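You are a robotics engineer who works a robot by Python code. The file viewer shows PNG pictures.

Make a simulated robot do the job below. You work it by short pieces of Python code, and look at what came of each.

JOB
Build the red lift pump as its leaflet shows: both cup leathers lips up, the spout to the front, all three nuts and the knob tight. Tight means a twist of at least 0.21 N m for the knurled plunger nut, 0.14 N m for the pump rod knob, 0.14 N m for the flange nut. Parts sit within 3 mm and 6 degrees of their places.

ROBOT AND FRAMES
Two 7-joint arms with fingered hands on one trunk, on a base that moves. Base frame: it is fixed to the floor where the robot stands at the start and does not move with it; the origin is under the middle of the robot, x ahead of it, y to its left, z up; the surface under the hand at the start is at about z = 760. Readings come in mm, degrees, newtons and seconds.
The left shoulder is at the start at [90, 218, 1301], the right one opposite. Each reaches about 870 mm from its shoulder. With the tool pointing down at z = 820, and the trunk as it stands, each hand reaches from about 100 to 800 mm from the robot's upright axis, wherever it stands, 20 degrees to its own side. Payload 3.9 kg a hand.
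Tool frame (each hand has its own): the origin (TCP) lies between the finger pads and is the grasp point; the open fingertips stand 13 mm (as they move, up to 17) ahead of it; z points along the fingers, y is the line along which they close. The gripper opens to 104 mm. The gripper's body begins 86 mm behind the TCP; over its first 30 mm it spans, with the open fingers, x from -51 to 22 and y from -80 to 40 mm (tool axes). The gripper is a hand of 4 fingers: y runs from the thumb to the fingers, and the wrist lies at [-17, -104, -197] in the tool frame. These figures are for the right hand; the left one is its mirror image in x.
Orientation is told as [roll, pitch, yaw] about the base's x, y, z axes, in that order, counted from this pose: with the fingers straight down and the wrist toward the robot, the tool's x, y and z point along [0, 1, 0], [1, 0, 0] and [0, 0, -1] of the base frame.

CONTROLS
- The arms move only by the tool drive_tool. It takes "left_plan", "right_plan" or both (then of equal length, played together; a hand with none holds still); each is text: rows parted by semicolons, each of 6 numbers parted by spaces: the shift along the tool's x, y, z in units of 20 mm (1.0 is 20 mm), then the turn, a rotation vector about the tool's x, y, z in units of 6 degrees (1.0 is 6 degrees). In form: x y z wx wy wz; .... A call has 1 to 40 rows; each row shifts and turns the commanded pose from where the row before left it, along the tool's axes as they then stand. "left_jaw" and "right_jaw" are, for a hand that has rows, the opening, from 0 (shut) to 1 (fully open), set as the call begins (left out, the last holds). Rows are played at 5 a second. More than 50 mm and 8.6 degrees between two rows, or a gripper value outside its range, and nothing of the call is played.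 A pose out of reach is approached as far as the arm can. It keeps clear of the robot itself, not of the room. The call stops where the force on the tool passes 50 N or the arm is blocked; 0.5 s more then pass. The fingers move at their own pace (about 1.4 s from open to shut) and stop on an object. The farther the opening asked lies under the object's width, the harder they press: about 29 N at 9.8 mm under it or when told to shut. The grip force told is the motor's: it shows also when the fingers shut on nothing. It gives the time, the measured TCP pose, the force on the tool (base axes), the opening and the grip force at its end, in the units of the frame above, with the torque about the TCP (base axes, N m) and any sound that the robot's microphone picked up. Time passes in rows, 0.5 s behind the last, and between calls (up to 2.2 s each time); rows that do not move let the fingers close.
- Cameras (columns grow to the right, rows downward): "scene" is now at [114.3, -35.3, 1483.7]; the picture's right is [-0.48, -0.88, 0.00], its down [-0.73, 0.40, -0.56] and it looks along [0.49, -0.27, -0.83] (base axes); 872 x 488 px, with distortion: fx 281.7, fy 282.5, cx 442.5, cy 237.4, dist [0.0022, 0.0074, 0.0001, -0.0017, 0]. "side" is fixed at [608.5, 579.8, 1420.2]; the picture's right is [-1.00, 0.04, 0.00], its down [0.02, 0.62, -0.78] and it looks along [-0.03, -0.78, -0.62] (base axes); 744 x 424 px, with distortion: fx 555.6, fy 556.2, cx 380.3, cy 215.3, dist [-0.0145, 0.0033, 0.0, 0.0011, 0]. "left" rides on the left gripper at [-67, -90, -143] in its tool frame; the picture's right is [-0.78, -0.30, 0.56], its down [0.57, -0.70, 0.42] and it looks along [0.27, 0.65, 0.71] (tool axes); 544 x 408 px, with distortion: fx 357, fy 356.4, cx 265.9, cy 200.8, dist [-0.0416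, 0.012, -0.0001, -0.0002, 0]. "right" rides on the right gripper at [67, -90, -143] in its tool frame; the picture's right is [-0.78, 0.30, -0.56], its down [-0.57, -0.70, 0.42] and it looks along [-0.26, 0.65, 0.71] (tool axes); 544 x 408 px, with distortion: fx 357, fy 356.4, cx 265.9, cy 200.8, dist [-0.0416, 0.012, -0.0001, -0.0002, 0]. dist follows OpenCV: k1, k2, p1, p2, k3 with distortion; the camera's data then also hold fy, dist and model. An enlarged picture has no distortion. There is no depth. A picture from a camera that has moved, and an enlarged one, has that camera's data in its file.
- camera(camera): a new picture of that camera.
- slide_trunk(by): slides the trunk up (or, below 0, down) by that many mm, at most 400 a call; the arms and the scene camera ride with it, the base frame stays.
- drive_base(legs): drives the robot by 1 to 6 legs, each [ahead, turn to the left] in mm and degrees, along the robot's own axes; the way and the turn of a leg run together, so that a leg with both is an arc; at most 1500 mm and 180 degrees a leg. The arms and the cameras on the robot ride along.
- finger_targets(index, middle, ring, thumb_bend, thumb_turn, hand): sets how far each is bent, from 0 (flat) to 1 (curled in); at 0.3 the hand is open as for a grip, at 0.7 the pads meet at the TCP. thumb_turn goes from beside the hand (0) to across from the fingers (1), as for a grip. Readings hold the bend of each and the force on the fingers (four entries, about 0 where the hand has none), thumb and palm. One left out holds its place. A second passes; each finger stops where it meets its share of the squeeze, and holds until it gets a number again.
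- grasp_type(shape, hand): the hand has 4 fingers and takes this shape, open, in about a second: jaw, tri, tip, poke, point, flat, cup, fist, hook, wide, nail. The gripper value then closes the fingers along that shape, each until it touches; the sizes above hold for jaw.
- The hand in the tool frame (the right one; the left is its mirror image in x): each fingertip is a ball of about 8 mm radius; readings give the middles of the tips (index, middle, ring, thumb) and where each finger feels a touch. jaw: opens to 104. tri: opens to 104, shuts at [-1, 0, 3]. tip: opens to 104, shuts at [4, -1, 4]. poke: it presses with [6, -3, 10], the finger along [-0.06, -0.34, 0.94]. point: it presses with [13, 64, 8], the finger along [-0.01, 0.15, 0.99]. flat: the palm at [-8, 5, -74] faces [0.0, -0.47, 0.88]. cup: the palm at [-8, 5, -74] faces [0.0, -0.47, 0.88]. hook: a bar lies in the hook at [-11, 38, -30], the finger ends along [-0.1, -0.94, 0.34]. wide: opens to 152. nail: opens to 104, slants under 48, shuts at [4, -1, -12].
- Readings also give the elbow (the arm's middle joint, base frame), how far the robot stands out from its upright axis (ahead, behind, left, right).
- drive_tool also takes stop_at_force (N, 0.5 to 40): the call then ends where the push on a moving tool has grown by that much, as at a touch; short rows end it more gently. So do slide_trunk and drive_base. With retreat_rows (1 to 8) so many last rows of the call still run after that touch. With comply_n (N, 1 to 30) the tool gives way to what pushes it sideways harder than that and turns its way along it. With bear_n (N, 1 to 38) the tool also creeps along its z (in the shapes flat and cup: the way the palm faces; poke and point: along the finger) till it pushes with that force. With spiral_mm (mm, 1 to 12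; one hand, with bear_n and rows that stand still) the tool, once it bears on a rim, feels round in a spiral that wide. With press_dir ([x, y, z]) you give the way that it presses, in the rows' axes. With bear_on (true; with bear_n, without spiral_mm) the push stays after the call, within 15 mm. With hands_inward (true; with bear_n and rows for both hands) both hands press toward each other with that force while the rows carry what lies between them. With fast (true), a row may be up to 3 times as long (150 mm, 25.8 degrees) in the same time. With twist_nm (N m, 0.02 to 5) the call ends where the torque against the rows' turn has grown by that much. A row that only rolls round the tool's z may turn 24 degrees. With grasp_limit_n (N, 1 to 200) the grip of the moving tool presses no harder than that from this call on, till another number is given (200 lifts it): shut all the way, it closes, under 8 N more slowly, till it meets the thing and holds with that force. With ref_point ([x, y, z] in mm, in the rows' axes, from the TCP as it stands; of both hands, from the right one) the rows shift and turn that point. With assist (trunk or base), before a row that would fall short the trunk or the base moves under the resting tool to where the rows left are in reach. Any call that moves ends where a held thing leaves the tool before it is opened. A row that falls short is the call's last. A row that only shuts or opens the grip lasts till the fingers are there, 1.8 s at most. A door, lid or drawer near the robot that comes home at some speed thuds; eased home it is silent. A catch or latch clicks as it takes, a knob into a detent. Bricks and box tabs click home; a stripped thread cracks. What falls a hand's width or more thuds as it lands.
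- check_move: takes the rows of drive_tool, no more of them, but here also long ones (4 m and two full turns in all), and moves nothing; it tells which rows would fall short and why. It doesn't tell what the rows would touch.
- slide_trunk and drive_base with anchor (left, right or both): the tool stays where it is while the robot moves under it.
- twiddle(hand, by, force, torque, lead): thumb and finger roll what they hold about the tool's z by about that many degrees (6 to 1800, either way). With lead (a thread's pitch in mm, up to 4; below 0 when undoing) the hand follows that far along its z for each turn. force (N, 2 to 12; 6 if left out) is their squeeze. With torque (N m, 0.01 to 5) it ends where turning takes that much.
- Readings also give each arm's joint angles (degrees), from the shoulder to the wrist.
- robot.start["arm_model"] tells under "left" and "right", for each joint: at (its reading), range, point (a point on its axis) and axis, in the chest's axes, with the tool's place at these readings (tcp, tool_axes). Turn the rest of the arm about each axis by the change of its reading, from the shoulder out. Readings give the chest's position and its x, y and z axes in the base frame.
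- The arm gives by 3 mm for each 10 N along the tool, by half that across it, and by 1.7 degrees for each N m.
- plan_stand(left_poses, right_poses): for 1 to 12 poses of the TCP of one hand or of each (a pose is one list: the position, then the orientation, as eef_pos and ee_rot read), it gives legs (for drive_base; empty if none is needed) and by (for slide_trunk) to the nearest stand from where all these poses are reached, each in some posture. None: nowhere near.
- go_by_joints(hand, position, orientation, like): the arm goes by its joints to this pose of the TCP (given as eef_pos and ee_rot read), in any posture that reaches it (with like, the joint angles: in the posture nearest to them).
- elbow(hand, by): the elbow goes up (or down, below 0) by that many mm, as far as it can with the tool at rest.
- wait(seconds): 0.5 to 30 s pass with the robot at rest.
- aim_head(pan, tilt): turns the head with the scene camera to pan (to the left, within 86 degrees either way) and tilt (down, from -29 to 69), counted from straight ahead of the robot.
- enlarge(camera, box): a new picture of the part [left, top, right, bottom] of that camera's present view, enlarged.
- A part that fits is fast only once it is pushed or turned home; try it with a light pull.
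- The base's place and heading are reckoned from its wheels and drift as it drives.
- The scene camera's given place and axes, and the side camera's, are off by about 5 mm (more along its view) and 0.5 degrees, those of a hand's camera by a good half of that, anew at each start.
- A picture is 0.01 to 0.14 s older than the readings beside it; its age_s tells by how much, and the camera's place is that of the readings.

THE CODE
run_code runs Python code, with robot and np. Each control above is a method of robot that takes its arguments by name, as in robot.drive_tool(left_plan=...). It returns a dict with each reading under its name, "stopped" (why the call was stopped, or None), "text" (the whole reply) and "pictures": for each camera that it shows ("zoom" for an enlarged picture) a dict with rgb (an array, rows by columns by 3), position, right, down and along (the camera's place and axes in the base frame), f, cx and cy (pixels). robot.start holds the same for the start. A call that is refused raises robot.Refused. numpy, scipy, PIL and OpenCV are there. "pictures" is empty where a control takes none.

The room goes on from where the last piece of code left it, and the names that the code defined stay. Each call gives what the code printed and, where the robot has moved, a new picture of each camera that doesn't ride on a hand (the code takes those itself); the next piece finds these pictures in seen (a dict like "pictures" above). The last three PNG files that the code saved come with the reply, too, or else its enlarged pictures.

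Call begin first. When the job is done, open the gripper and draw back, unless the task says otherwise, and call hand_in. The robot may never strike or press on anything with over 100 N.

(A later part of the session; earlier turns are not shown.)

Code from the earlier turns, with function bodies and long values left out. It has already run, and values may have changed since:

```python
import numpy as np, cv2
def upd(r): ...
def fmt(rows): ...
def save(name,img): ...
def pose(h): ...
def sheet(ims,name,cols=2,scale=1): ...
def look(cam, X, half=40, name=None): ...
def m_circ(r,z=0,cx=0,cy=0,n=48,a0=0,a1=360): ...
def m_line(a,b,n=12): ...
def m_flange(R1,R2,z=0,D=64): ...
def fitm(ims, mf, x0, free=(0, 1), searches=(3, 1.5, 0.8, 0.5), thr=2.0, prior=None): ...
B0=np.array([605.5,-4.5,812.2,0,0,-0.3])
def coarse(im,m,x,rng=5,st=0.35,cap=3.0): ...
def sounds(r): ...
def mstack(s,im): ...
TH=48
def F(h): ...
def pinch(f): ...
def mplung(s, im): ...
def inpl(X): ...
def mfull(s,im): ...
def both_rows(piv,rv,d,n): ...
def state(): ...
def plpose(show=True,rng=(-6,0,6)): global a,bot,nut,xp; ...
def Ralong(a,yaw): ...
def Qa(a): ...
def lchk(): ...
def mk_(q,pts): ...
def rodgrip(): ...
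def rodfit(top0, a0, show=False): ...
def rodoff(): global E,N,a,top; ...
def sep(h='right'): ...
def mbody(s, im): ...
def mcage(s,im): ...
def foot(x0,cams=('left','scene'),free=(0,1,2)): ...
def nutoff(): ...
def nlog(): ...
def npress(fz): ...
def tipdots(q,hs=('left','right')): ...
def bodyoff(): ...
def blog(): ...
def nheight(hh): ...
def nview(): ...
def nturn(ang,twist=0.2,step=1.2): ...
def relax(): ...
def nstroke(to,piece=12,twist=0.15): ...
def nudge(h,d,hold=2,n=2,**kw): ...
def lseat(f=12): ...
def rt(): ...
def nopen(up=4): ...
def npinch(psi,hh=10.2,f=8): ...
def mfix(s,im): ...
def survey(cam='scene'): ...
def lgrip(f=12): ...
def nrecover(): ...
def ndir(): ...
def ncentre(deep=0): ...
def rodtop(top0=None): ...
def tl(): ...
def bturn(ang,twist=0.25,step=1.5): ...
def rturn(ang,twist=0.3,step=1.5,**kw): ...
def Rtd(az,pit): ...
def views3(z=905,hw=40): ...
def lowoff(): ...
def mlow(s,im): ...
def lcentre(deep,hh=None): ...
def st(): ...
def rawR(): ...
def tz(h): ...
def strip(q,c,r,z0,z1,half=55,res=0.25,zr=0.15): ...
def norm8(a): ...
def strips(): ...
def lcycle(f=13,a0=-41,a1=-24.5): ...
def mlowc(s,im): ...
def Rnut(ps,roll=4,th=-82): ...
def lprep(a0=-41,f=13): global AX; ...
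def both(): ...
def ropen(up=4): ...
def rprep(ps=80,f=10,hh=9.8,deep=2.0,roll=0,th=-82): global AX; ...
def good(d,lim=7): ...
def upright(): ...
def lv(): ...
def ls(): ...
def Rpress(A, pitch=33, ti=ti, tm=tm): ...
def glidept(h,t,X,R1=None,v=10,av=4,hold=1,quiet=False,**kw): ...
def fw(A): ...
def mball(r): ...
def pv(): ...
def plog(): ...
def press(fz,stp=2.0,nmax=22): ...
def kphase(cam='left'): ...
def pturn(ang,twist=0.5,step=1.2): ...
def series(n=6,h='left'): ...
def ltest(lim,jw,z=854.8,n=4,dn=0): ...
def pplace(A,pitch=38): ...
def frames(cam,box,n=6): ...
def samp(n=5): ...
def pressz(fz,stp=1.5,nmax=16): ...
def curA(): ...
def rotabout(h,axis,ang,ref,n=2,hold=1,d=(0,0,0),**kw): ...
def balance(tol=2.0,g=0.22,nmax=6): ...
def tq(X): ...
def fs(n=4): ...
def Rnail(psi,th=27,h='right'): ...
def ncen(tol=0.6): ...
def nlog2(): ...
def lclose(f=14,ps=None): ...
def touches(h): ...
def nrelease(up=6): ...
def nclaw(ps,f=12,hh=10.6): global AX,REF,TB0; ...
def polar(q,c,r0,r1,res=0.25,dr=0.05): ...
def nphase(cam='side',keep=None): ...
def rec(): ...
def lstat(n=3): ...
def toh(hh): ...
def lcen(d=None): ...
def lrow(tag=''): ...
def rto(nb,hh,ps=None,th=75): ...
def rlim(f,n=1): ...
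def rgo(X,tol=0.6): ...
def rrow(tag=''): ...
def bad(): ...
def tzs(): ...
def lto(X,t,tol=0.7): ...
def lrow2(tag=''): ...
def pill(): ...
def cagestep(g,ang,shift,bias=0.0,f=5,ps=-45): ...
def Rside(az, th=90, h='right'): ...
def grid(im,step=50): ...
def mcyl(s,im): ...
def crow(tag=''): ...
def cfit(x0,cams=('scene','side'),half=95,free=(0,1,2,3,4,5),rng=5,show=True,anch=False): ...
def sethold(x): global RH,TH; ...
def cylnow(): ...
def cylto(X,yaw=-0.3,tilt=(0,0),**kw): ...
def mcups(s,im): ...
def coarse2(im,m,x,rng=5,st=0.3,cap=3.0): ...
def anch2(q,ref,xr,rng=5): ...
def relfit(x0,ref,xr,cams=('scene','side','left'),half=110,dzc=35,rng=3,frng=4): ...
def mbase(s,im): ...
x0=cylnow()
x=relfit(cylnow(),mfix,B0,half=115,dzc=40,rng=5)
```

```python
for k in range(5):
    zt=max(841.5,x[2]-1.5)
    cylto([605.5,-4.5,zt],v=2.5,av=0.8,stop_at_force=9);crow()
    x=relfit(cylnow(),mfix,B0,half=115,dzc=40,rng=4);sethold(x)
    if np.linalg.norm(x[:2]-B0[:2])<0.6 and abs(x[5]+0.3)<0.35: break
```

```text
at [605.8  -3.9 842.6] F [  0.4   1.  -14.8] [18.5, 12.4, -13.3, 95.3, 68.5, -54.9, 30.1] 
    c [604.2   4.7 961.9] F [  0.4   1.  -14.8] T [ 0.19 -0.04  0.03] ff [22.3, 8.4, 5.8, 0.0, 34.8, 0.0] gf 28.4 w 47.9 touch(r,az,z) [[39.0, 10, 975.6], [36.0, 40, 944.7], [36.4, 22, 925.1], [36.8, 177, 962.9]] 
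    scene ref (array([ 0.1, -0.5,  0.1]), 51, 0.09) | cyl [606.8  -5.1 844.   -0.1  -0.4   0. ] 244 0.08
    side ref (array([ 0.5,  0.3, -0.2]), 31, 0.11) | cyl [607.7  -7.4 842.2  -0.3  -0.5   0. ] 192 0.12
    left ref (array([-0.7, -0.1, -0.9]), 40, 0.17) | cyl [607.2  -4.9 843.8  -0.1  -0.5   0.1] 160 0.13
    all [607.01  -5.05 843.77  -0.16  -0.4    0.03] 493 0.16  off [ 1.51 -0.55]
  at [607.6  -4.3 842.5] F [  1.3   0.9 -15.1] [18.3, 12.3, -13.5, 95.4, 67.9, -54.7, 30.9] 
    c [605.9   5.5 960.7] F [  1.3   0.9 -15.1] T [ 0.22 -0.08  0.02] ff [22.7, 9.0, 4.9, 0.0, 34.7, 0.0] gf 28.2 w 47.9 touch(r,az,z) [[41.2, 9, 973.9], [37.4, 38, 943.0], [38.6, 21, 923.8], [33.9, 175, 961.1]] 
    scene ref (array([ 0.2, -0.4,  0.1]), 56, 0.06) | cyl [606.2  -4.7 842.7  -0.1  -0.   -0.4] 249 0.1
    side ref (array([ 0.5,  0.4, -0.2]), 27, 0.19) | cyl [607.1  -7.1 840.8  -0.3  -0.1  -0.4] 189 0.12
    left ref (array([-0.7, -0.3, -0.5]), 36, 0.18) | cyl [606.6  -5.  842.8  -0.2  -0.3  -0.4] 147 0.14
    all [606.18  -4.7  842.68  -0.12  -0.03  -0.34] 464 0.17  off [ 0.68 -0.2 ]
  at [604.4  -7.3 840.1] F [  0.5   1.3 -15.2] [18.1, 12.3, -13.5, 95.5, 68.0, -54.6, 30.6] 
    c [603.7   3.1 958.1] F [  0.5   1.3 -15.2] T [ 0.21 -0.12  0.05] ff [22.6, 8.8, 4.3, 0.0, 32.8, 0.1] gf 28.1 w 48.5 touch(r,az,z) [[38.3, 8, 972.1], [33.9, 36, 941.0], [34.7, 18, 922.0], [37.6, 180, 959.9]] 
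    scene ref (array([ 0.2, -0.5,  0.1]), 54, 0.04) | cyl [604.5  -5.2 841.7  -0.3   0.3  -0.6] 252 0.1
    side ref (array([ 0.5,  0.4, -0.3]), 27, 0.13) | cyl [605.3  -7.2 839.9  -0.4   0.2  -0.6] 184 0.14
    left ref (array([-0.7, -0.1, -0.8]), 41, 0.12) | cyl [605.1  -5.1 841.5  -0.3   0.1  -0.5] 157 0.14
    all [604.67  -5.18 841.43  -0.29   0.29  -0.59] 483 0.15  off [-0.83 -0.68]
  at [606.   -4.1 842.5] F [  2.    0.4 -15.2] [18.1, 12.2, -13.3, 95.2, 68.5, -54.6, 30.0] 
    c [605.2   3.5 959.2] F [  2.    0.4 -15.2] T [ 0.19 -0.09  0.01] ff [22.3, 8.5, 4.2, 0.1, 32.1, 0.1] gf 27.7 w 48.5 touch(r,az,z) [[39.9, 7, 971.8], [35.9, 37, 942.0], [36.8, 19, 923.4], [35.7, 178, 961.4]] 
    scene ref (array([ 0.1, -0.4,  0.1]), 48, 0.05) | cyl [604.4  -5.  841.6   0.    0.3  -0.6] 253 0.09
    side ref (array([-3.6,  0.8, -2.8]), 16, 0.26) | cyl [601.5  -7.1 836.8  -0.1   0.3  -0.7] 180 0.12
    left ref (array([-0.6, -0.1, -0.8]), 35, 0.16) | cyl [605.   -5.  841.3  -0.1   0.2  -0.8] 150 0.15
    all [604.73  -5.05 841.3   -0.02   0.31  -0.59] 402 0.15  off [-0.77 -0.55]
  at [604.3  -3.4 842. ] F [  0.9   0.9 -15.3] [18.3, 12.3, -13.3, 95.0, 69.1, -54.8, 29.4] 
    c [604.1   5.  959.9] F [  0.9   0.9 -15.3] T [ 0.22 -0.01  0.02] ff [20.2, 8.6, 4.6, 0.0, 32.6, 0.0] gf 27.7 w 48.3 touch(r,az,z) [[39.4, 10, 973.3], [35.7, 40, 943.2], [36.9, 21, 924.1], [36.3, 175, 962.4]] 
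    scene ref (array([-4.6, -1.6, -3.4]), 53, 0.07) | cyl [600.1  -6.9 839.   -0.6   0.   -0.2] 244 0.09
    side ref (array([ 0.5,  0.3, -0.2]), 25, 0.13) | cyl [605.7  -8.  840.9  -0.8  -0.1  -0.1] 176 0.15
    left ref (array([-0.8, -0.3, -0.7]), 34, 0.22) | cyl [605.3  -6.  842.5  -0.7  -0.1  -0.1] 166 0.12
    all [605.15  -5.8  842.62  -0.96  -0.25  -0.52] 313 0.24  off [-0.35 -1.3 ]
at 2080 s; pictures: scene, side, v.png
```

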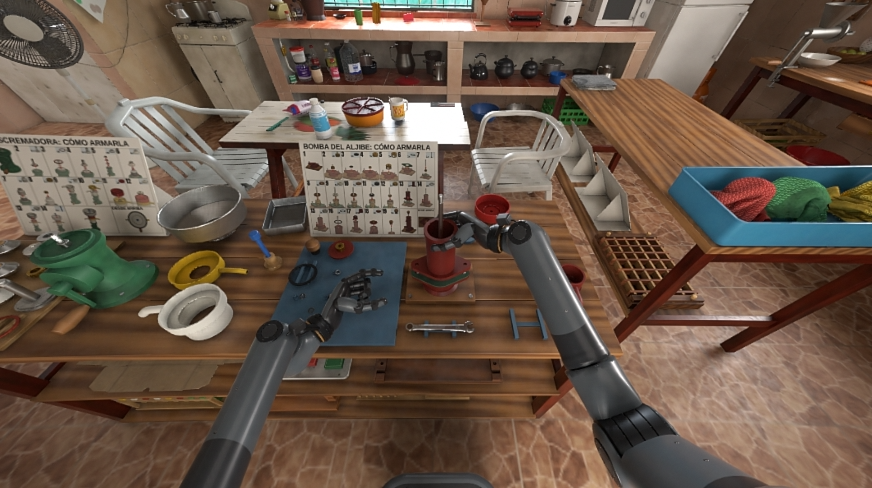

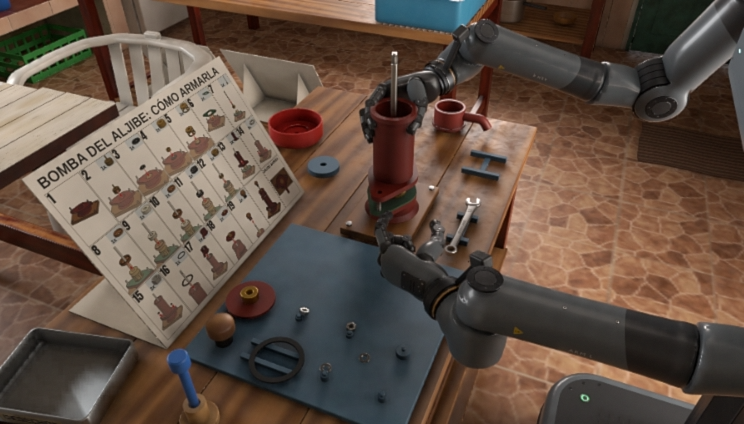

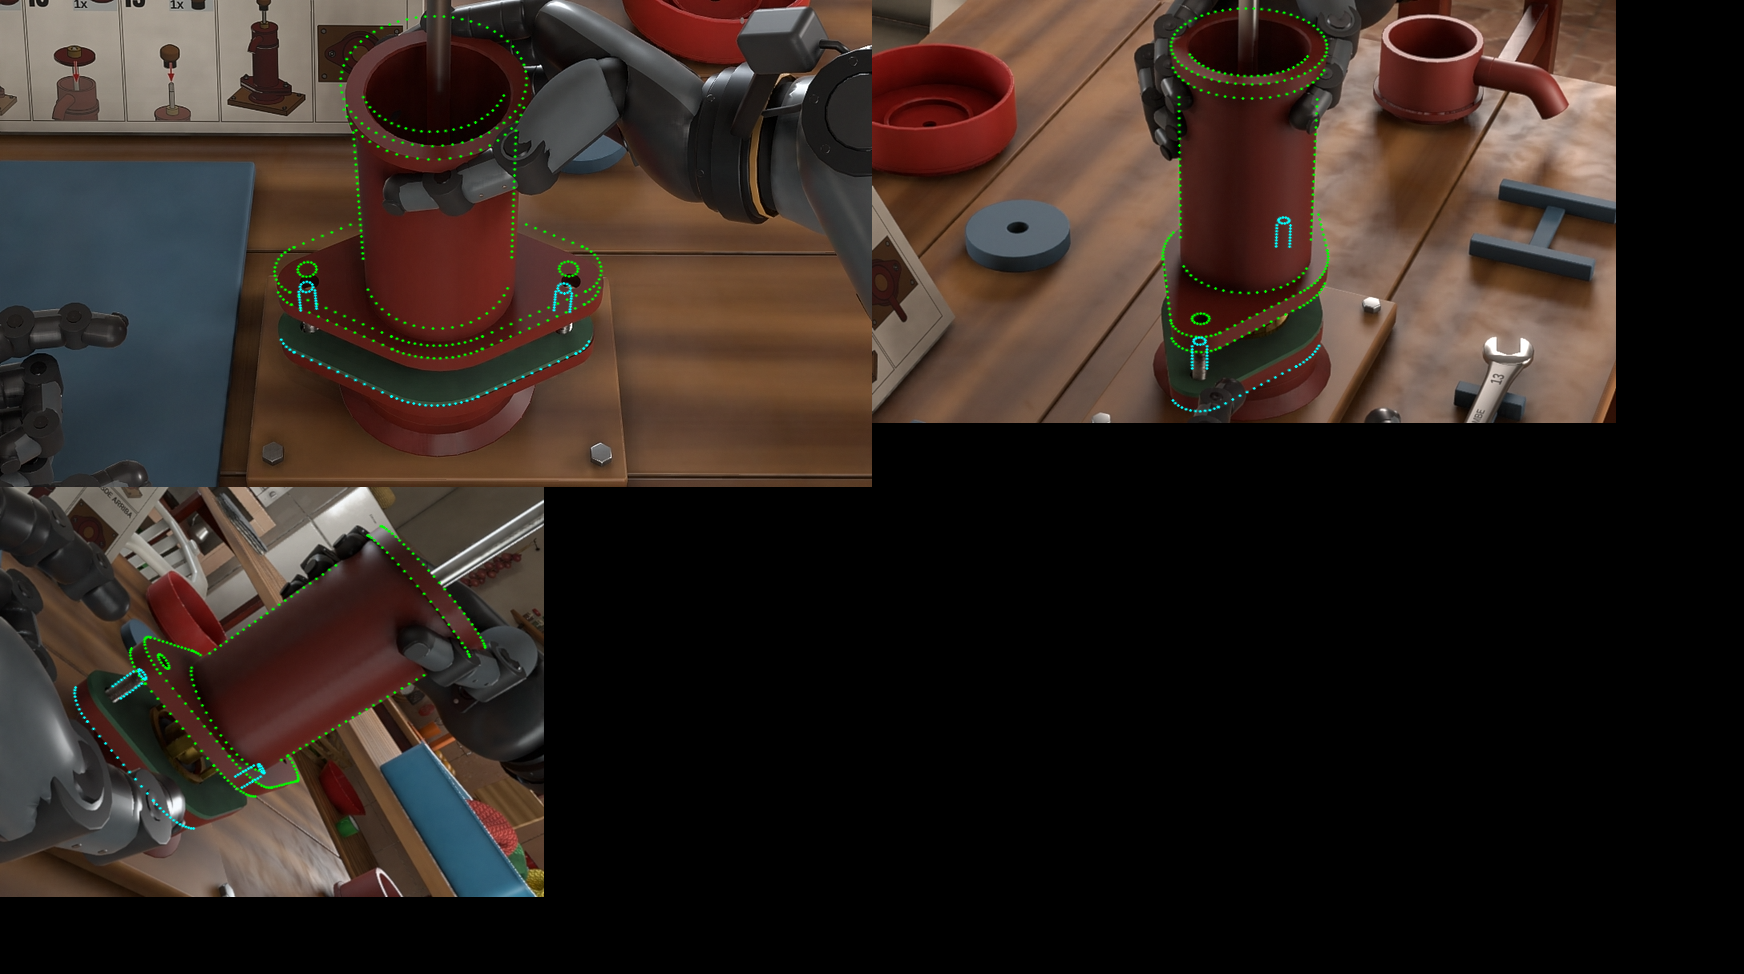

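```python
def cylrel(d,rv,n=3,hold=1,**kw):
    R=pose('right')[1];r=upd(robot.drive_tool(right_plan=fmt([np.r_[R.T@np.array(d,float)/20/n,R.T@np.array(rv,float)/6/n]]*n+[np.zeros(6)]*hold),ref_point=[float(v) for v in TH],**kw));sounds(r);return r
x=relfit(x,mfix,B0,half=115,dzc=40,rng=3,frng=1.3);sethold(x)
for k in range(4):
    e=np.r_[B0[:2]-x[:2],0];er=np.array([0,0,-0.3])-x[3:6]
    if np.linalg.norm(e)<0.55 and abs(er[2])<0.3: break
    cylrel(e*0.6+[0,0,-0.5 if x[2]>840.5 else 0],er*0.6,stop_at_force=9)
    x=relfit(x,mfix,B0,half=115,dzc=40,rng=3,frng=1.3);sethold(x)
crow()
```

```text
scene ref (array([ 0.1, -0.4,  0.1]), 50, 0.06) | cyl [604.8  -5.8 842.6  -0.6  -0.   -0.2] 249 0.09
    side ref (array([ 0.5,  0.4, -0.2]), 26, 0.15) | cyl [605.7  -8.1 840.8  -0.8  -0.1  -0.2] 186 0.12
    left ref (array([-0.7, -0.1, -0.8]), 39, 0.16) | cyl [605.4  -5.8 842.4  -0.7  -0.1  -0.2] 165 0.14
    all [604.99  -5.75 842.4   -0.62  -0.    -0.17] 490 0.16  off [-0.51 -1.25]
    scene ref (array([ 0.1, -0.5,  0.1]), 51, 0.08) | cyl [605.4  -5.7 841.2  -0.   -0.   -0. ] 252 0.09
    side ref (array([ 0.5,  0.4, -0.3]), 28, 0.12) | cyl [606.1  -7.8 839.4  -0.2  -0.1  -0.2] 193 0.12
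    left ref (array([-0.9, -0.5, -0.5]), 43, 0.11) | cyl [605.7  -6.  841.3  -0.1  -0.2  -0.1] 155 0.14
    all [605.4   -5.64 841.17  -0.06  -0.05  -0.02] 459 0.18  off [-0.1  -1.14]
    scene ref (array([ 0.1, -0.4,  0.1]), 50, 0.09) | cyl [605.3  -5.9 841.6  -0.4   0.4  -0.5] 251 0.09
    side ref (array([ 0.5,  0.4, -0.3]), 28, 0.13) | cyl [606.4  -8.4 839.5  -0.6   0.3  -0.6] 183 0.13
    left ref (array([-0.6, -0.1, -0.8]), 40, 0.11) | cyl [606.   -5.9 841.2  -0.5   0.3  -0.7] 162 0.12
    all [605.58  -5.92 841.19  -0.4    0.39  -0.55] 470 0.17  off [ 0.08 -1.42]
    scene ref (array([ 0.1, -0.5,  0.1]), 55, 0.07) | cyl [605.9  -5.8 840.6  -0.5  -0.3  -0.5] 255 0.09
    side ref (array([ 0.5,  0.3, -0.2]), 26, 0.16) | cyl [606.8  -8.  838.6  -0.7  -0.4  -0.6] 181 0.12
    left ref (array([-0.7, -0.1, -0.8]), 36, 0.12) | cyl [606.4  -5.9 840.3  -0.6  -0.5  -0.5] 158 0.13
    all [606.16  -5.79 840.19  -0.57  -0.34  -0.55] 491 0.16  off [ 0.66 -1.29]
    scene ref (array([ 0.2, -0.5,  0.1]), 51, 0.06) | cyl [605.9  -5.8 840.3  -0.8  -0.2   0. ] 243 0.09
    side ref (array([ 0.4,  0.4, -0.3]), 25, 0.1) | cyl [606.9  -8.1 838.2  -1.   -0.2  -0.1] 183 0.14
    left ref (array([-0.6, -0.1, -0.9]), 38, 0.13) | cyl [606.6  -5.8 839.9  -0.9  -0.4   0.1] 146 0.14
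    all [606.23  -5.76 839.88  -0.88  -0.17  -0.  ] 469 0.17  off [ 0.73 -1.26]
    c [605.4   5.3 957.5] F [ -0.3  -0.3 -15.1] T [ 0.2   0.08 -0.03] ff [20.0, 8.1, 4.1, 0.1, 33.0, 0.0] gf 27.9 w 48.3 touch(r,az,z) [[40.4, 8, 971.8], [36.9, 39, 940.5], [35.9, 21, 920.7], [35.2, -160, 965.5]]
at 2086 s; pictures: scene, side, v.png
```

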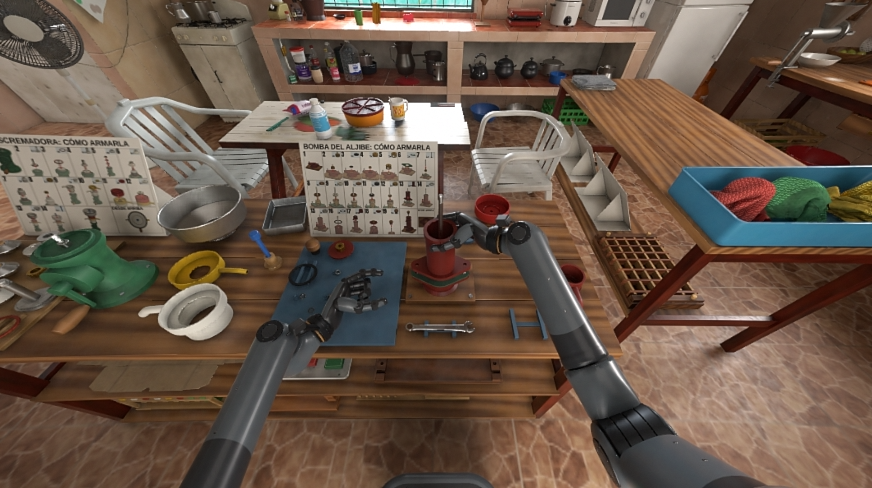

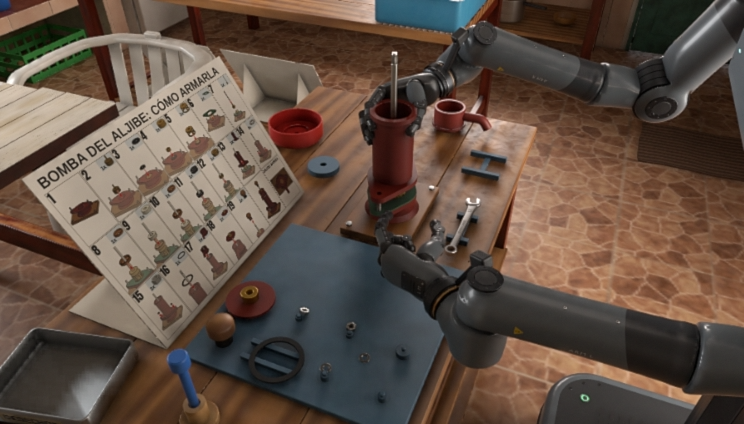

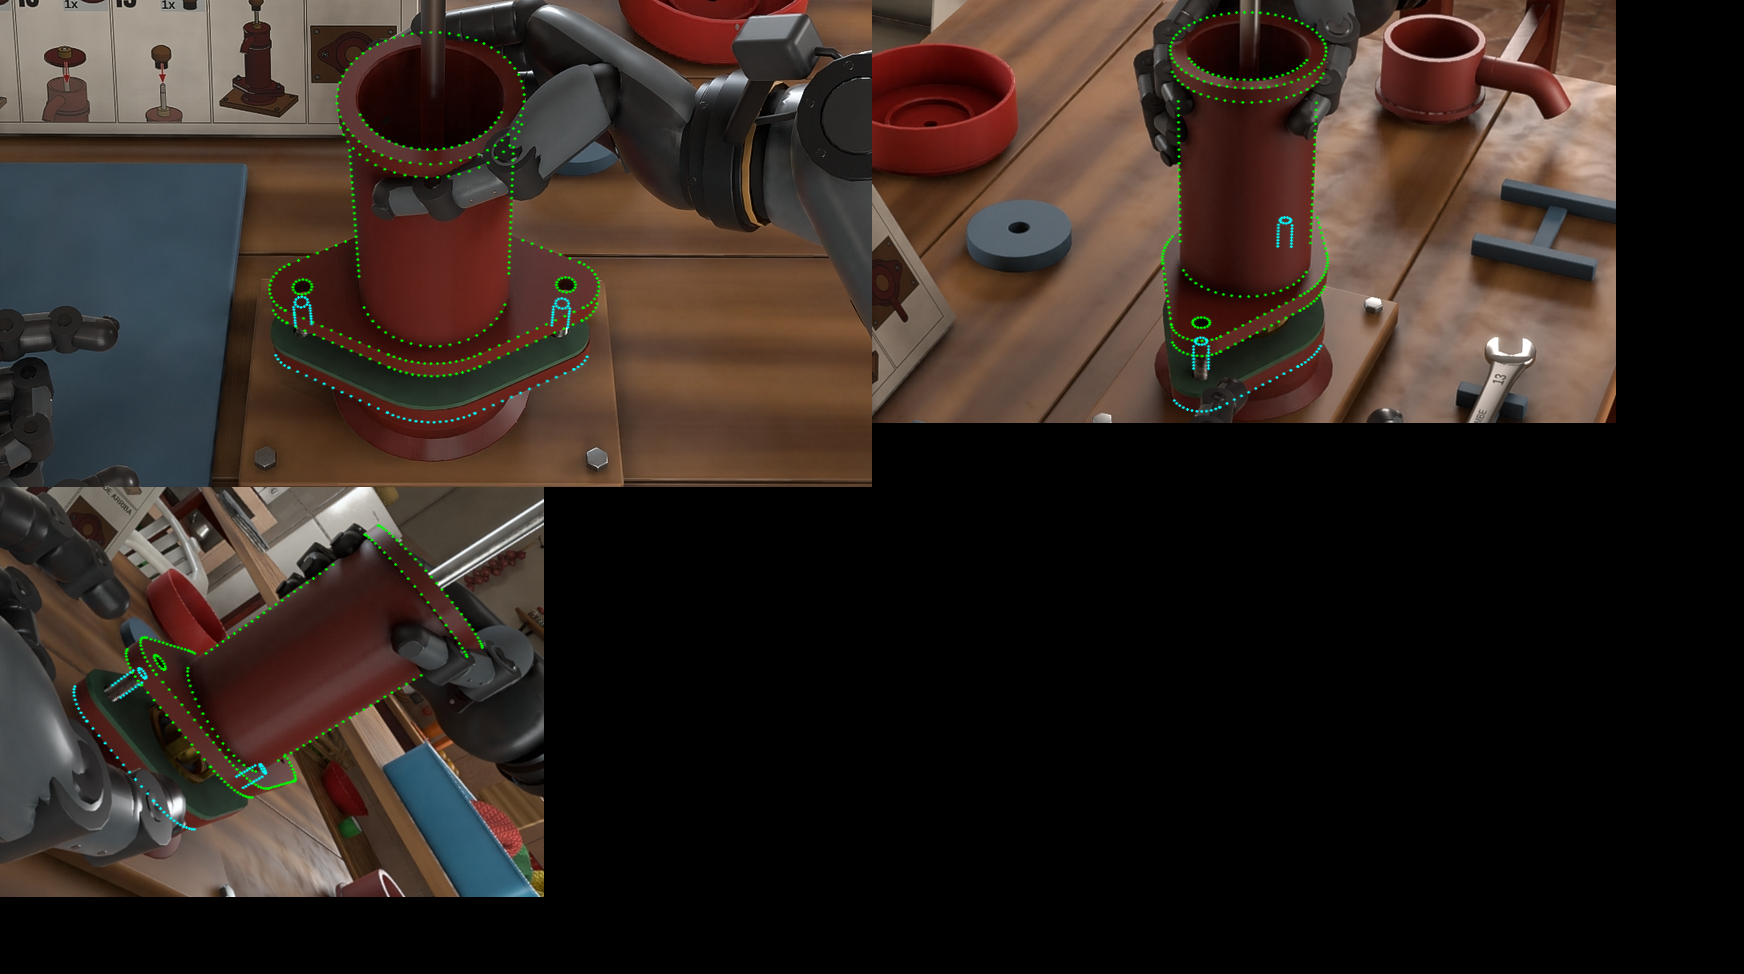

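```python
for k in range(4):
    e=np.r_[B0[:2]-x[:2],0];er=np.array([0,0,-0.3])-x[3:6]
    if np.linalg.norm(e)<0.75 and abs(er[2])<0.35: break
    g=np.array([0.6,1.5,0])*e
    cylrel(g,[np.degrees(g[1]/117)+er[0]*0.6,er[1]*0.6,er[2]*0.5],stop_at_force=9)
    x=relfit(x,mfix,B0,half=115,dzc=40,rng=3,frng=1.3);sethold(x);crow()
```

```text
scene ref (array([ 0.1, -0.5,  0.1]), 48, 0.05) | cyl [606.3  -5.3 840.4   0.6  -0.7  -0.1] 238 0.09
    side ref (array([ 0.5,  0.3, -0.2]), 32, 0.08) | cyl [607.   -7.1 838.8   0.4  -0.8  -0.2] 192 0.13
    left ref (array([-0.6, -0.1, -0.8]), 29, 0.15) | cyl [606.9  -5.3 840.2   0.5  -1.    0.1] 158 0.12
    all [606.56  -5.23 840.04   0.6   -0.73  -0.05] 481 0.16  off [ 1.06 -0.73]
    c [604.    6.2 957.2] F [  0.4   0.8 -15. ] T [ 0.19  0.1  -0.  ] ff [20.3, 7.8, 4.1, 0.1, 32.9, 0.1] gf 28.1 w 48.2 touch(r,az,z) [[38.6, 7, 971.4], [35.2, 41, 940.8], [35.0, 25, 921.4], [37.2, -165, 963.1]] 
    scene ref (array([ 0.2, -0.5,  0.1]), 55, 0.06) | cyl [606.8  -5.4 840.2   0.2  -1.3   0.2] 239 0.1
    side ref (array([ 0.4,  0.3, -0.2]), 29, 0.13) | cyl [607.6  -7.5 838.1   0.1  -1.4   0.1] 193 0.13
    left ref (array([-1.3, -0.6, -0.8]), 37, 0.14) | cyl [607.7  -5.9 839.5   0.3  -1.5   0.3] 161 0.14
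    all [607.17  -5.47 839.54   0.2   -1.28   0.17] 464 0.17  off [ 1.67 -0.97]
    c [601.6   7.5 957.6] F [ -1.9   0.1 -15. ] T [ 0.3   0.32 -0.03] ff [25.2, 8.2, 4.1, 0.1, 38.9, 0.0] gf 27.8 w 46.2 touch(r,az,z) [[36.0, 10, 971.7], [33.8, 47, 941.2], [34.3, 29, 921.1], [38.9, -168, 962.4]] stopped in row 4 (right hand): the force on the tool changed
    scene ref (array([ 0.2, -0.4,  0.2]), 55, 0.07) | cyl [607.   -6.1 839.4   0.   -0.6  -0.2] 250 0.09
    side ref (array([ 0.4,  0.3, -0.2]), 31, 0.12) | cyl [607.6  -8.5 837.8  -0.2  -0.6  -0.4] 197 0.12
    left ref (array([-1.3, -0.6, -0.9]), 33, 0.16) | cyl [607.9  -6.6 838.8   0.   -0.9  -0.1] 172 0.12
    all [607.36  -6.11 838.91   0.    -0.6   -0.28] 474 0.17  off [ 1.86 -1.61]
    c [604.2   7.1 957.2] F [ -0.5   1.2 -15.6] T [0.27 0.09 0.02] ff [26.5, 8.0, 3.6, 0.0, 37.4, 0.0] gf 28.2 w 45.8 touch(r,az,z) [[39.5, 8, 971.1], [35.9, 44, 941.7], [37.0, 27, 920.4], [35.8, -168, 962.9]] 
    scene ref (array([ 0.1, -0.5,  0.1]), 51, 0.05) | cyl [606.3  -5.5 839.5   0.7  -0.1  -0.4] 246 0.09
    side ref (array([ 0.4,  0.3, -0.3]), 28, 0.15) | cyl [607.   -7.5 837.8   0.5  -0.3  -0.5] 199 0.13
    left ref (array([-0.7, -0.9,  0.6]), 34, 0.12) | cyl [607.7  -6.5 842.1   0.6  -0.6  -0.3] 165 0.13
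    all [606.56  -5.57 839.07   0.58  -0.1   -0.37] 369 0.2  off [ 1.06 -1.07]
    c [604.3   6.5 957.3] F [  1.2   1.9 -15.4] T [ 0.26 -0.02  0.04] ff [27.1, 8.1, 3.4, 0.0, 36.2, 0.0] gf 27.8 w 45.4 touch(r,az,z) [[38.1, 7, 970.9], [35.1, 42, 940.4], [35.9, 29, 920.7], [36.3, -168, 963.3]]
at 2091 s; pictures: scene, side, v.png
```

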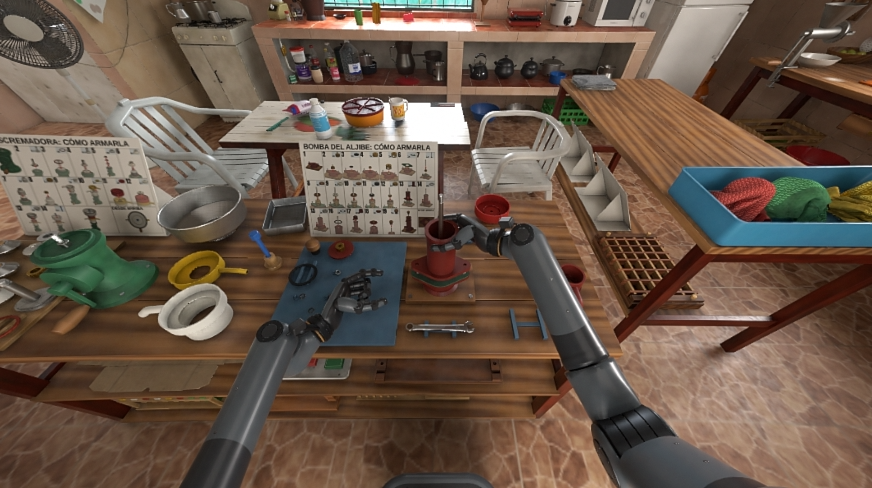

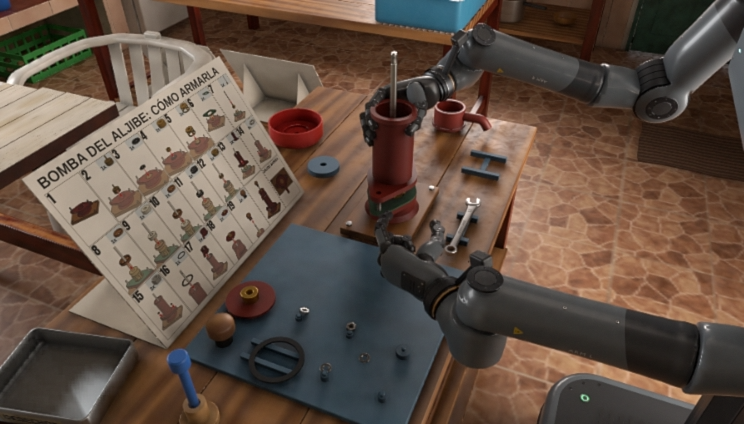

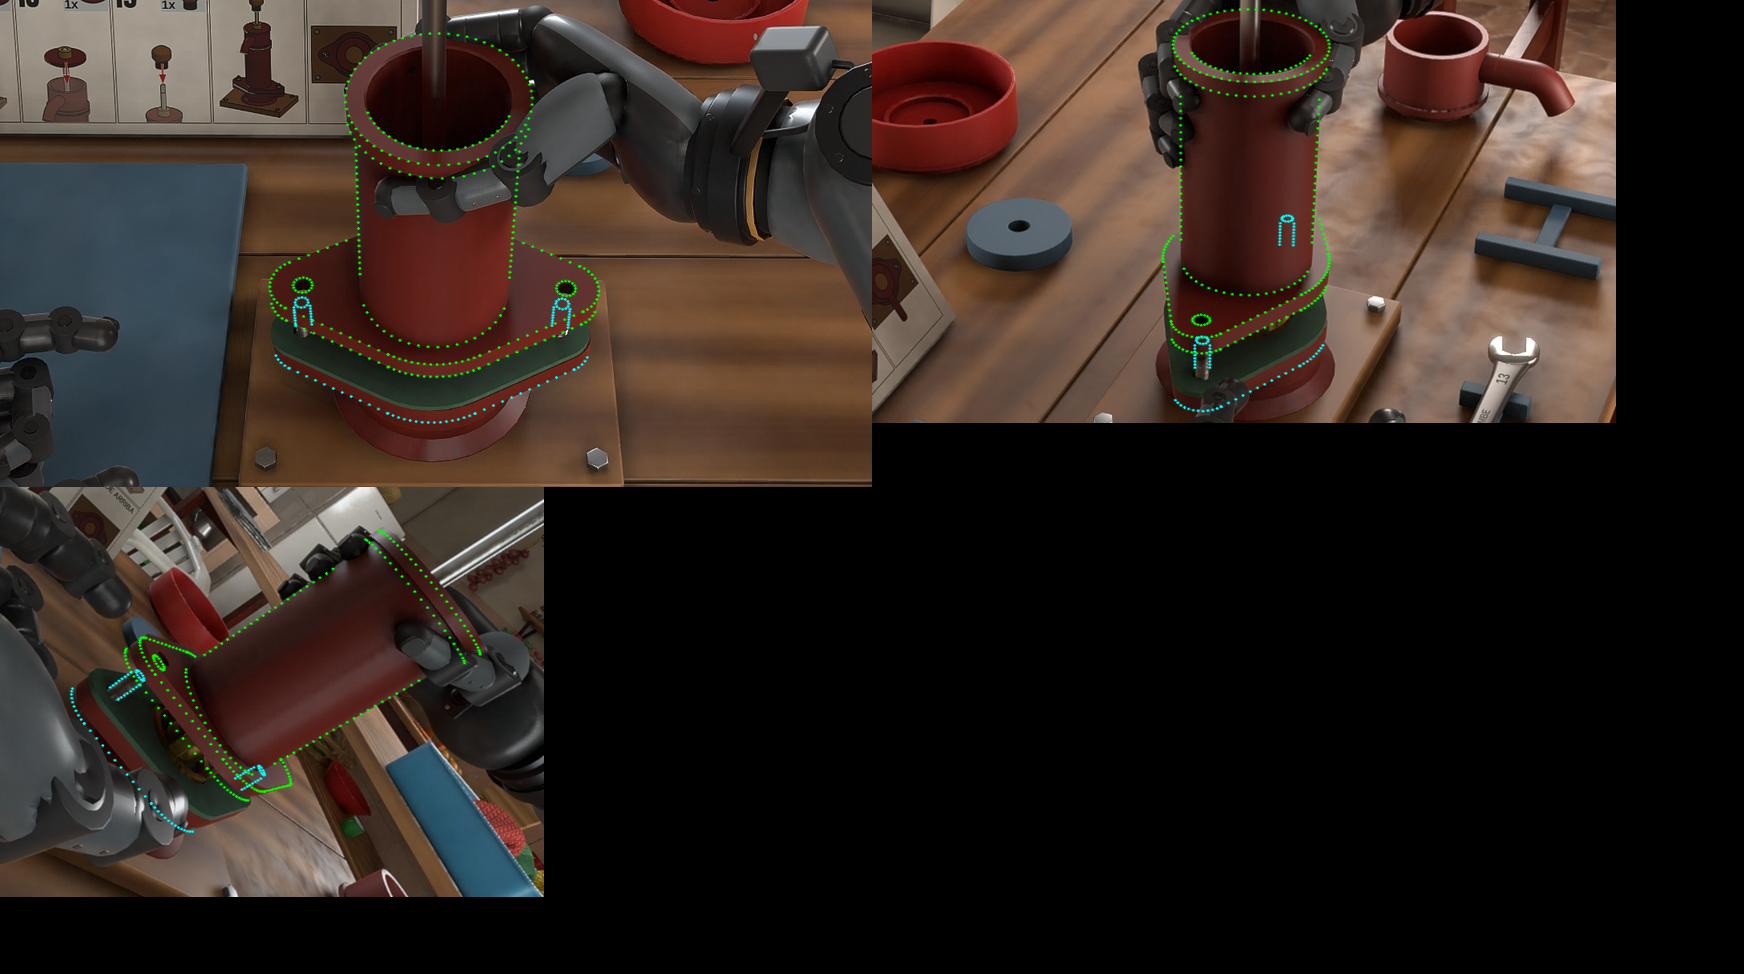

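```python
cylrel([-0.6,0.6,0],[0,0,0],stop_at_force=9)
for k in range(4):
    r=cylrel([0,0,-1.6],[0,0,0],n=2,hold=1);crow('down')
    if F('right')[2]>-9: break
x0=x.copy();x0[2]-=1.6*(k+1)*0.6
x=relfit(x0,mfix,B0,half=115,dzc=40,rng=4,frng=1.3);sethold(x)
sheet([look('left',[605,30,835],40)['rgb'],look('scene',[606,-4,835],60)['rgb']],'w.png',2,1)
```

```text
down c [603.8   7.5 956.1] F [  2.    1.2 -15.3] T [ 0.26 -0.07  0.02] ff [27.1, 8.5, 3.6, 0.1, 35.8, 0.1] gf 28.0 w 45.4 touch(r,az,z) [[38.6, 9, 969.3], [35.8, 45, 939.8], [34.9, 30, 919.8], [36.6, -170, 962.9]] 
   down c [603.7   6.6 955.2] F [  1.1   2.  -14.9] T [ 0.24 -0.04  0.04] ff [26.7, 9.3, 3.9, 0.0, 35.8, 0.0] gf 27.8 w 45.6 touch(r,az,z) [[38.5, 7, 968.8], [34.3, 43, 938.3], [35.3, 29, 918.1], [36.5, -168, 961.2]] 
   down c [604.6   7.5 951.5] F [  2.1   1.2 -13.6] T [ 0.3  -0.07  0.03] ff [26.7, 9.3, 3.9, 0.0, 35.6, 0.1] gf 28.0 w 45.6 touch(r,az,z) [[39.0, 8, 964.9], [36.1, 44, 934.9], [35.8, 30, 915.2], [35.6, -170, 957.9]] 
   down c [604.7   6.9 950.7] F [  1.2   1.4 -14.3] T [ 0.28 -0.09  0.07] ff [26.8, 9.2, 3.7, 0.1, 35.8, 0.1] gf 28.5 w 45.6 touch(r,az,z) [[39.2, 8, 963.9], [35.8, 44, 933.8], [35.9, 29, 914.4], [35.4, -170, 957.4]] 
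    scene ref (array([ 0.1, -0.4,  0.1]), 53, 0.07) | cyl [605.2  -5.4 834.    0.3   0.2  -0.6] 245 0.09
    side ref (array([ 0.5,  0.3, -0.2]), 27, 0.13) | cyl [606.   -6.7 832.6   0.1  -0.   -0.7] 169 0.15
    left ref (array([0.7, 0.3, 0.5]), 18, 0.1) | cyl [607.9  -5.3 836.1   0.3  -0.   -0.5] 173 0.11
    all [605.65  -5.46 833.35   0.16   0.12  -0.73] 382 0.18  off [ 0.15 -0.96]
at 2095 s; pictures: scene, side, v.png, w.png
```

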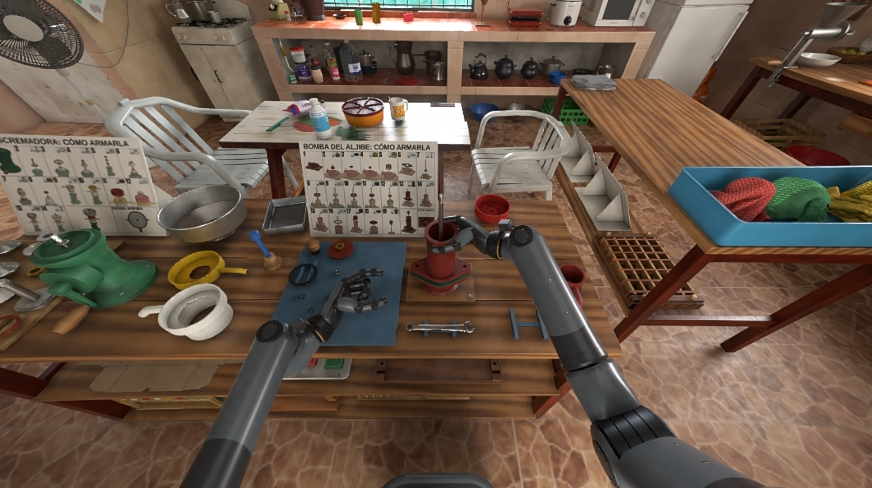

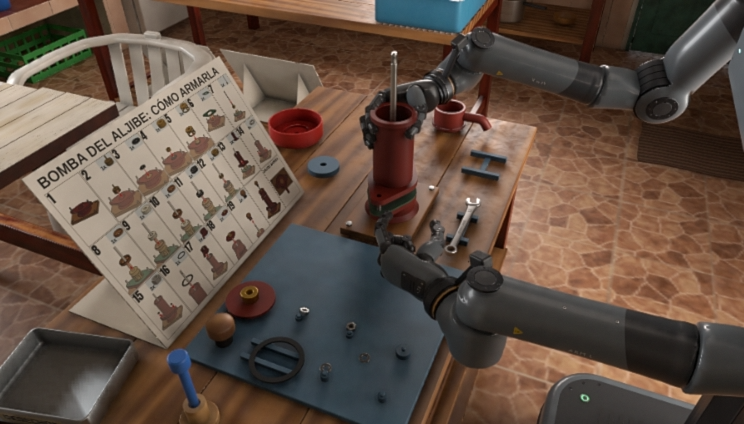

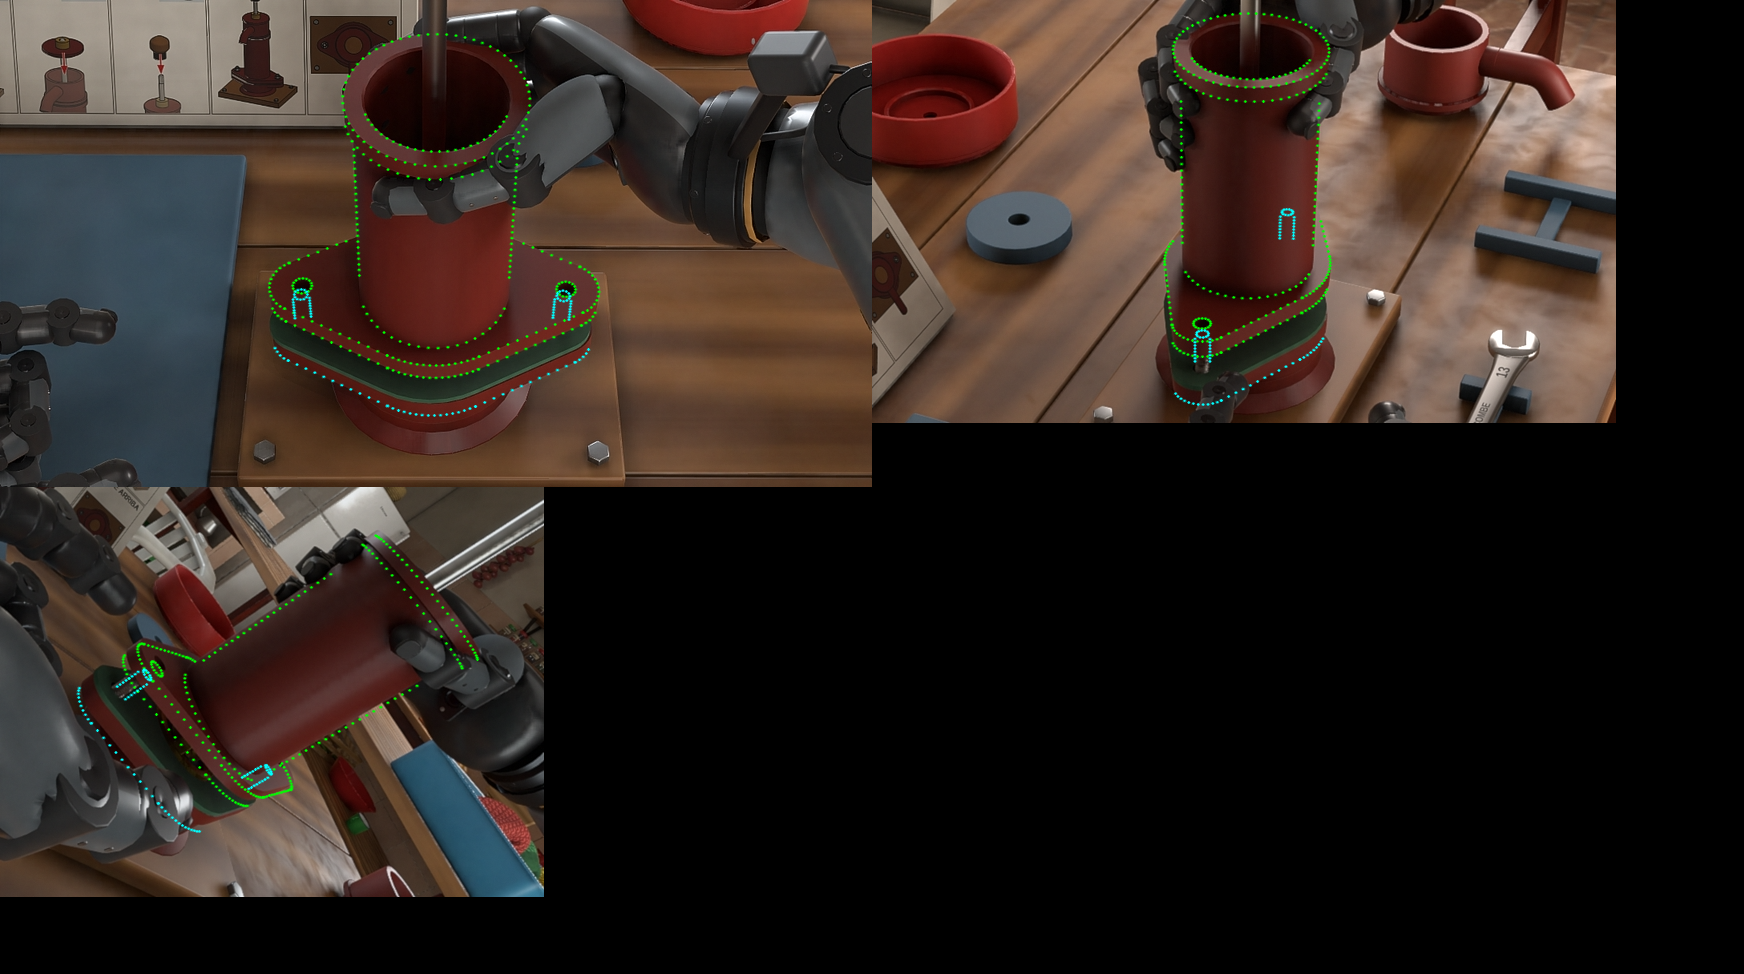

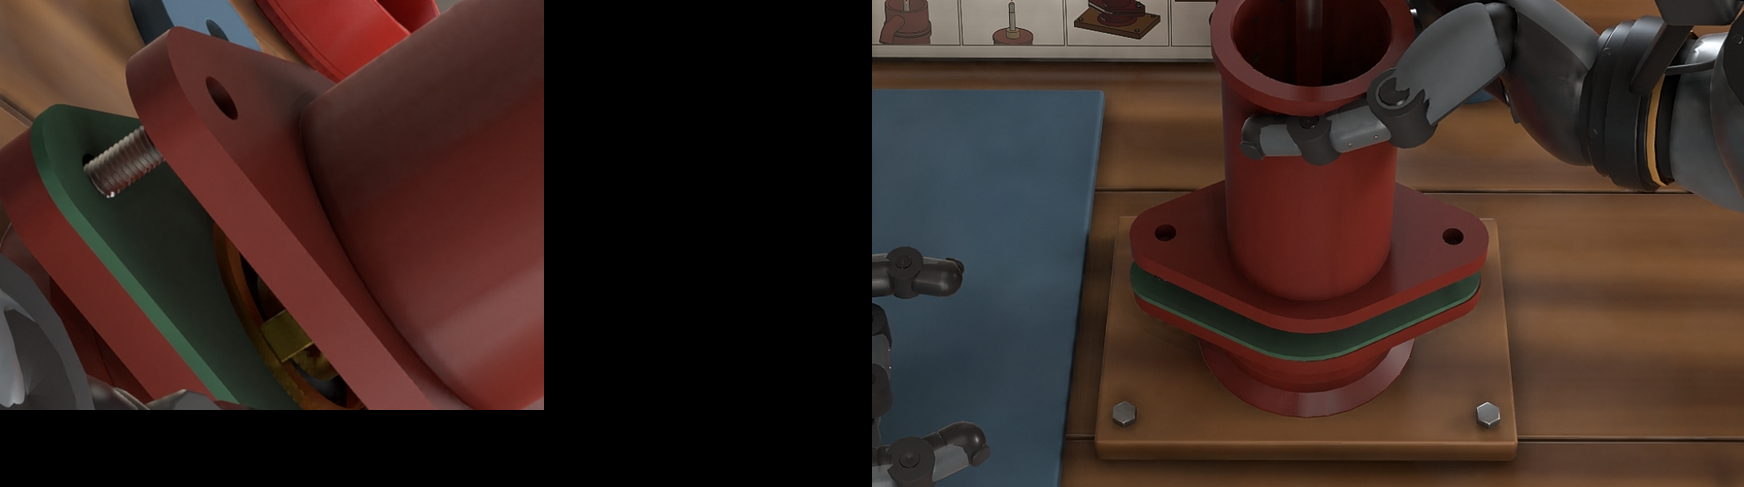

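```python
q=anch2(look('scene',np.r_[B0[:2],830],70),mfix,B0,1.3)
def mgk(s,im):
    m=mstack(s,im);return m[m[:,0]<-2]
gs,n,m=fitm([q],mgk,coarse(q,mgk,B0,2,0.3),free=(0,1,5),searches=(1,.5));print('gasket',(gs-B0).round(1)[[0,1,5]],n,m)
q2=look('left',np.r_[B0[:2],820],36)
save('w.png',cv2.resize(q2['rgb'],None,fx=1.6,fy=1.6))
for k in range(8):
    r=cylrel([0,0,-3.0],[0,0,0],n=3,hold=1);crow('down')
    if F('right')[2]>-4: break
x0=x.copy();x0[2]=815.5
x=relfit(x0,mfix,B0,cams=('scene','side'),half=115,dzc=55,rng=4,frng=1.3)
```

```text
gasket [0.4 0.9 0.2] 98 0.05
   down c [603.6   7.  948.1] F [  2.1   2.2 -14.7] T [ 0.27 -0.1   0.02] ff [27.0, 9.7, 3.6, 0.1, 35.8, 0.1] gf 27.5 w 45.6 touch(r,az,z) [[38.1, 8, 961.5], [35.4, 45, 931.5], [34.7, 31, 911.7], [35.3, -171, 954.6]] 
   down c [603.6   8.1 944. ] F [  1.1   2.  -15.3] T [ 0.31 -0.03  0.02] ff [26.4, 8.6, 2.9, 0.1, 36.7, 0.0] gf 28.2 w 45.3 touch(r,az,z) [[40.5, -3, 959.9], [34.1, 47, 928.2], [35.8, 32, 907.7], [35.9, -172, 950.2]] 
   down c [603.5   6.3 942.3] F [ -2.3   1.4 -13.7] T [0.35 0.36 0.1 ] ff [27.8, 7.0, 3.8, 0.0, 38.0, 0.0] gf 27.7 w 43.7 touch(r,az,z) [[40.0, -7, 957.1], [32.5, 45, 925.5], [33.6, 29, 905.2], [37.3, -168, 946.5]] 
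   down c [604.1   6.7 939.7] F [ -1.4   1.5 -15.1] T [0.33 0.3  0.04] ff [31.0, 7.4, 3.2, 0.1, 41.6, 0.1] gf 28.3 w 42.8 touch(r,az,z) [[41.0, -6, 954.7], [32.6, 49, 923.3], [35.5, 30, 902.9], [36.0, -166, 942.7]] stopped in row 4 (right hand): the force on the tool passed 
   down c [603.1   8.1 936.8] F [ -1.4   1.1 -13.4] T [0.26 0.22 0.14] ff [33.0, 7.4, 2.7, 0.0, 40.6, 0.0] gf 27.7 w 42.8 touch(r,az,z) [[39.1, -6, 951.8], [33.1, 53, 920.3], [35.0, 33, 900.0], [37.5, -167, 940.2]] 
   down c [603.9   7.8 933.3] F [-2.6  2.9 -9.8] T [0.17 0.3  0.13] ff [33.0, 7.3, 3.0, 0.0, 40.7, 0.0] gf 27.9 w 42.8 touch(r,az,z) [[39.7, -7, 948.4], [33.2, 51, 916.2], [33.8, 33, 897.2], [36.6, -166, 936.5]] 
   down c [603.6   8.8 933.7] F [-0.8  4.5 -6.2] T [0.13 0.19 0.13] ff [33.4, 7.3, 3.0, 0.0, 40.1, 0.0] gf 28.8 w 42.8 touch(r,az,z) [[39.3, -4, 949.2], [33.6, 53, 916.3], [35.1, 33, 896.5], [36.5, -169, 937.8]] 
   down c [603.9   9.7 932.9] F [ 0.   4.2 -3. ] T [0.11 0.3  0.16] ff [31.2, 7.7, 3.1, 0.0, 37.8, 0.0] gf 28.0 w 42.6 touch(r,az,z) [[39.4, -4, 947.6], [34.7, 53, 915.5], [36.1, 35, 895.6], [35.8, -173, 935.8]] 
    scene ref (array([ 0. , -0.4,  0. ]), 69, 0.1) | cyl [605.6  -5.4 815.4   0.2  -0.4  -0.6] 213 0.11
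    side ref (array([ 0.5,  0.4, -0.2]), 30, 0.13) | cyl [605.9  -6.  814.6   0.   -0.5  -1.1] 167 0.15
    all [605.85  -5.45 814.94   0.12  -0.4   -0.67] 320 0.18  off [ 0.35 -0.95]
at 2103 s; hardest force stop 64 N; pictures: scene, side, w.png, v.png
```

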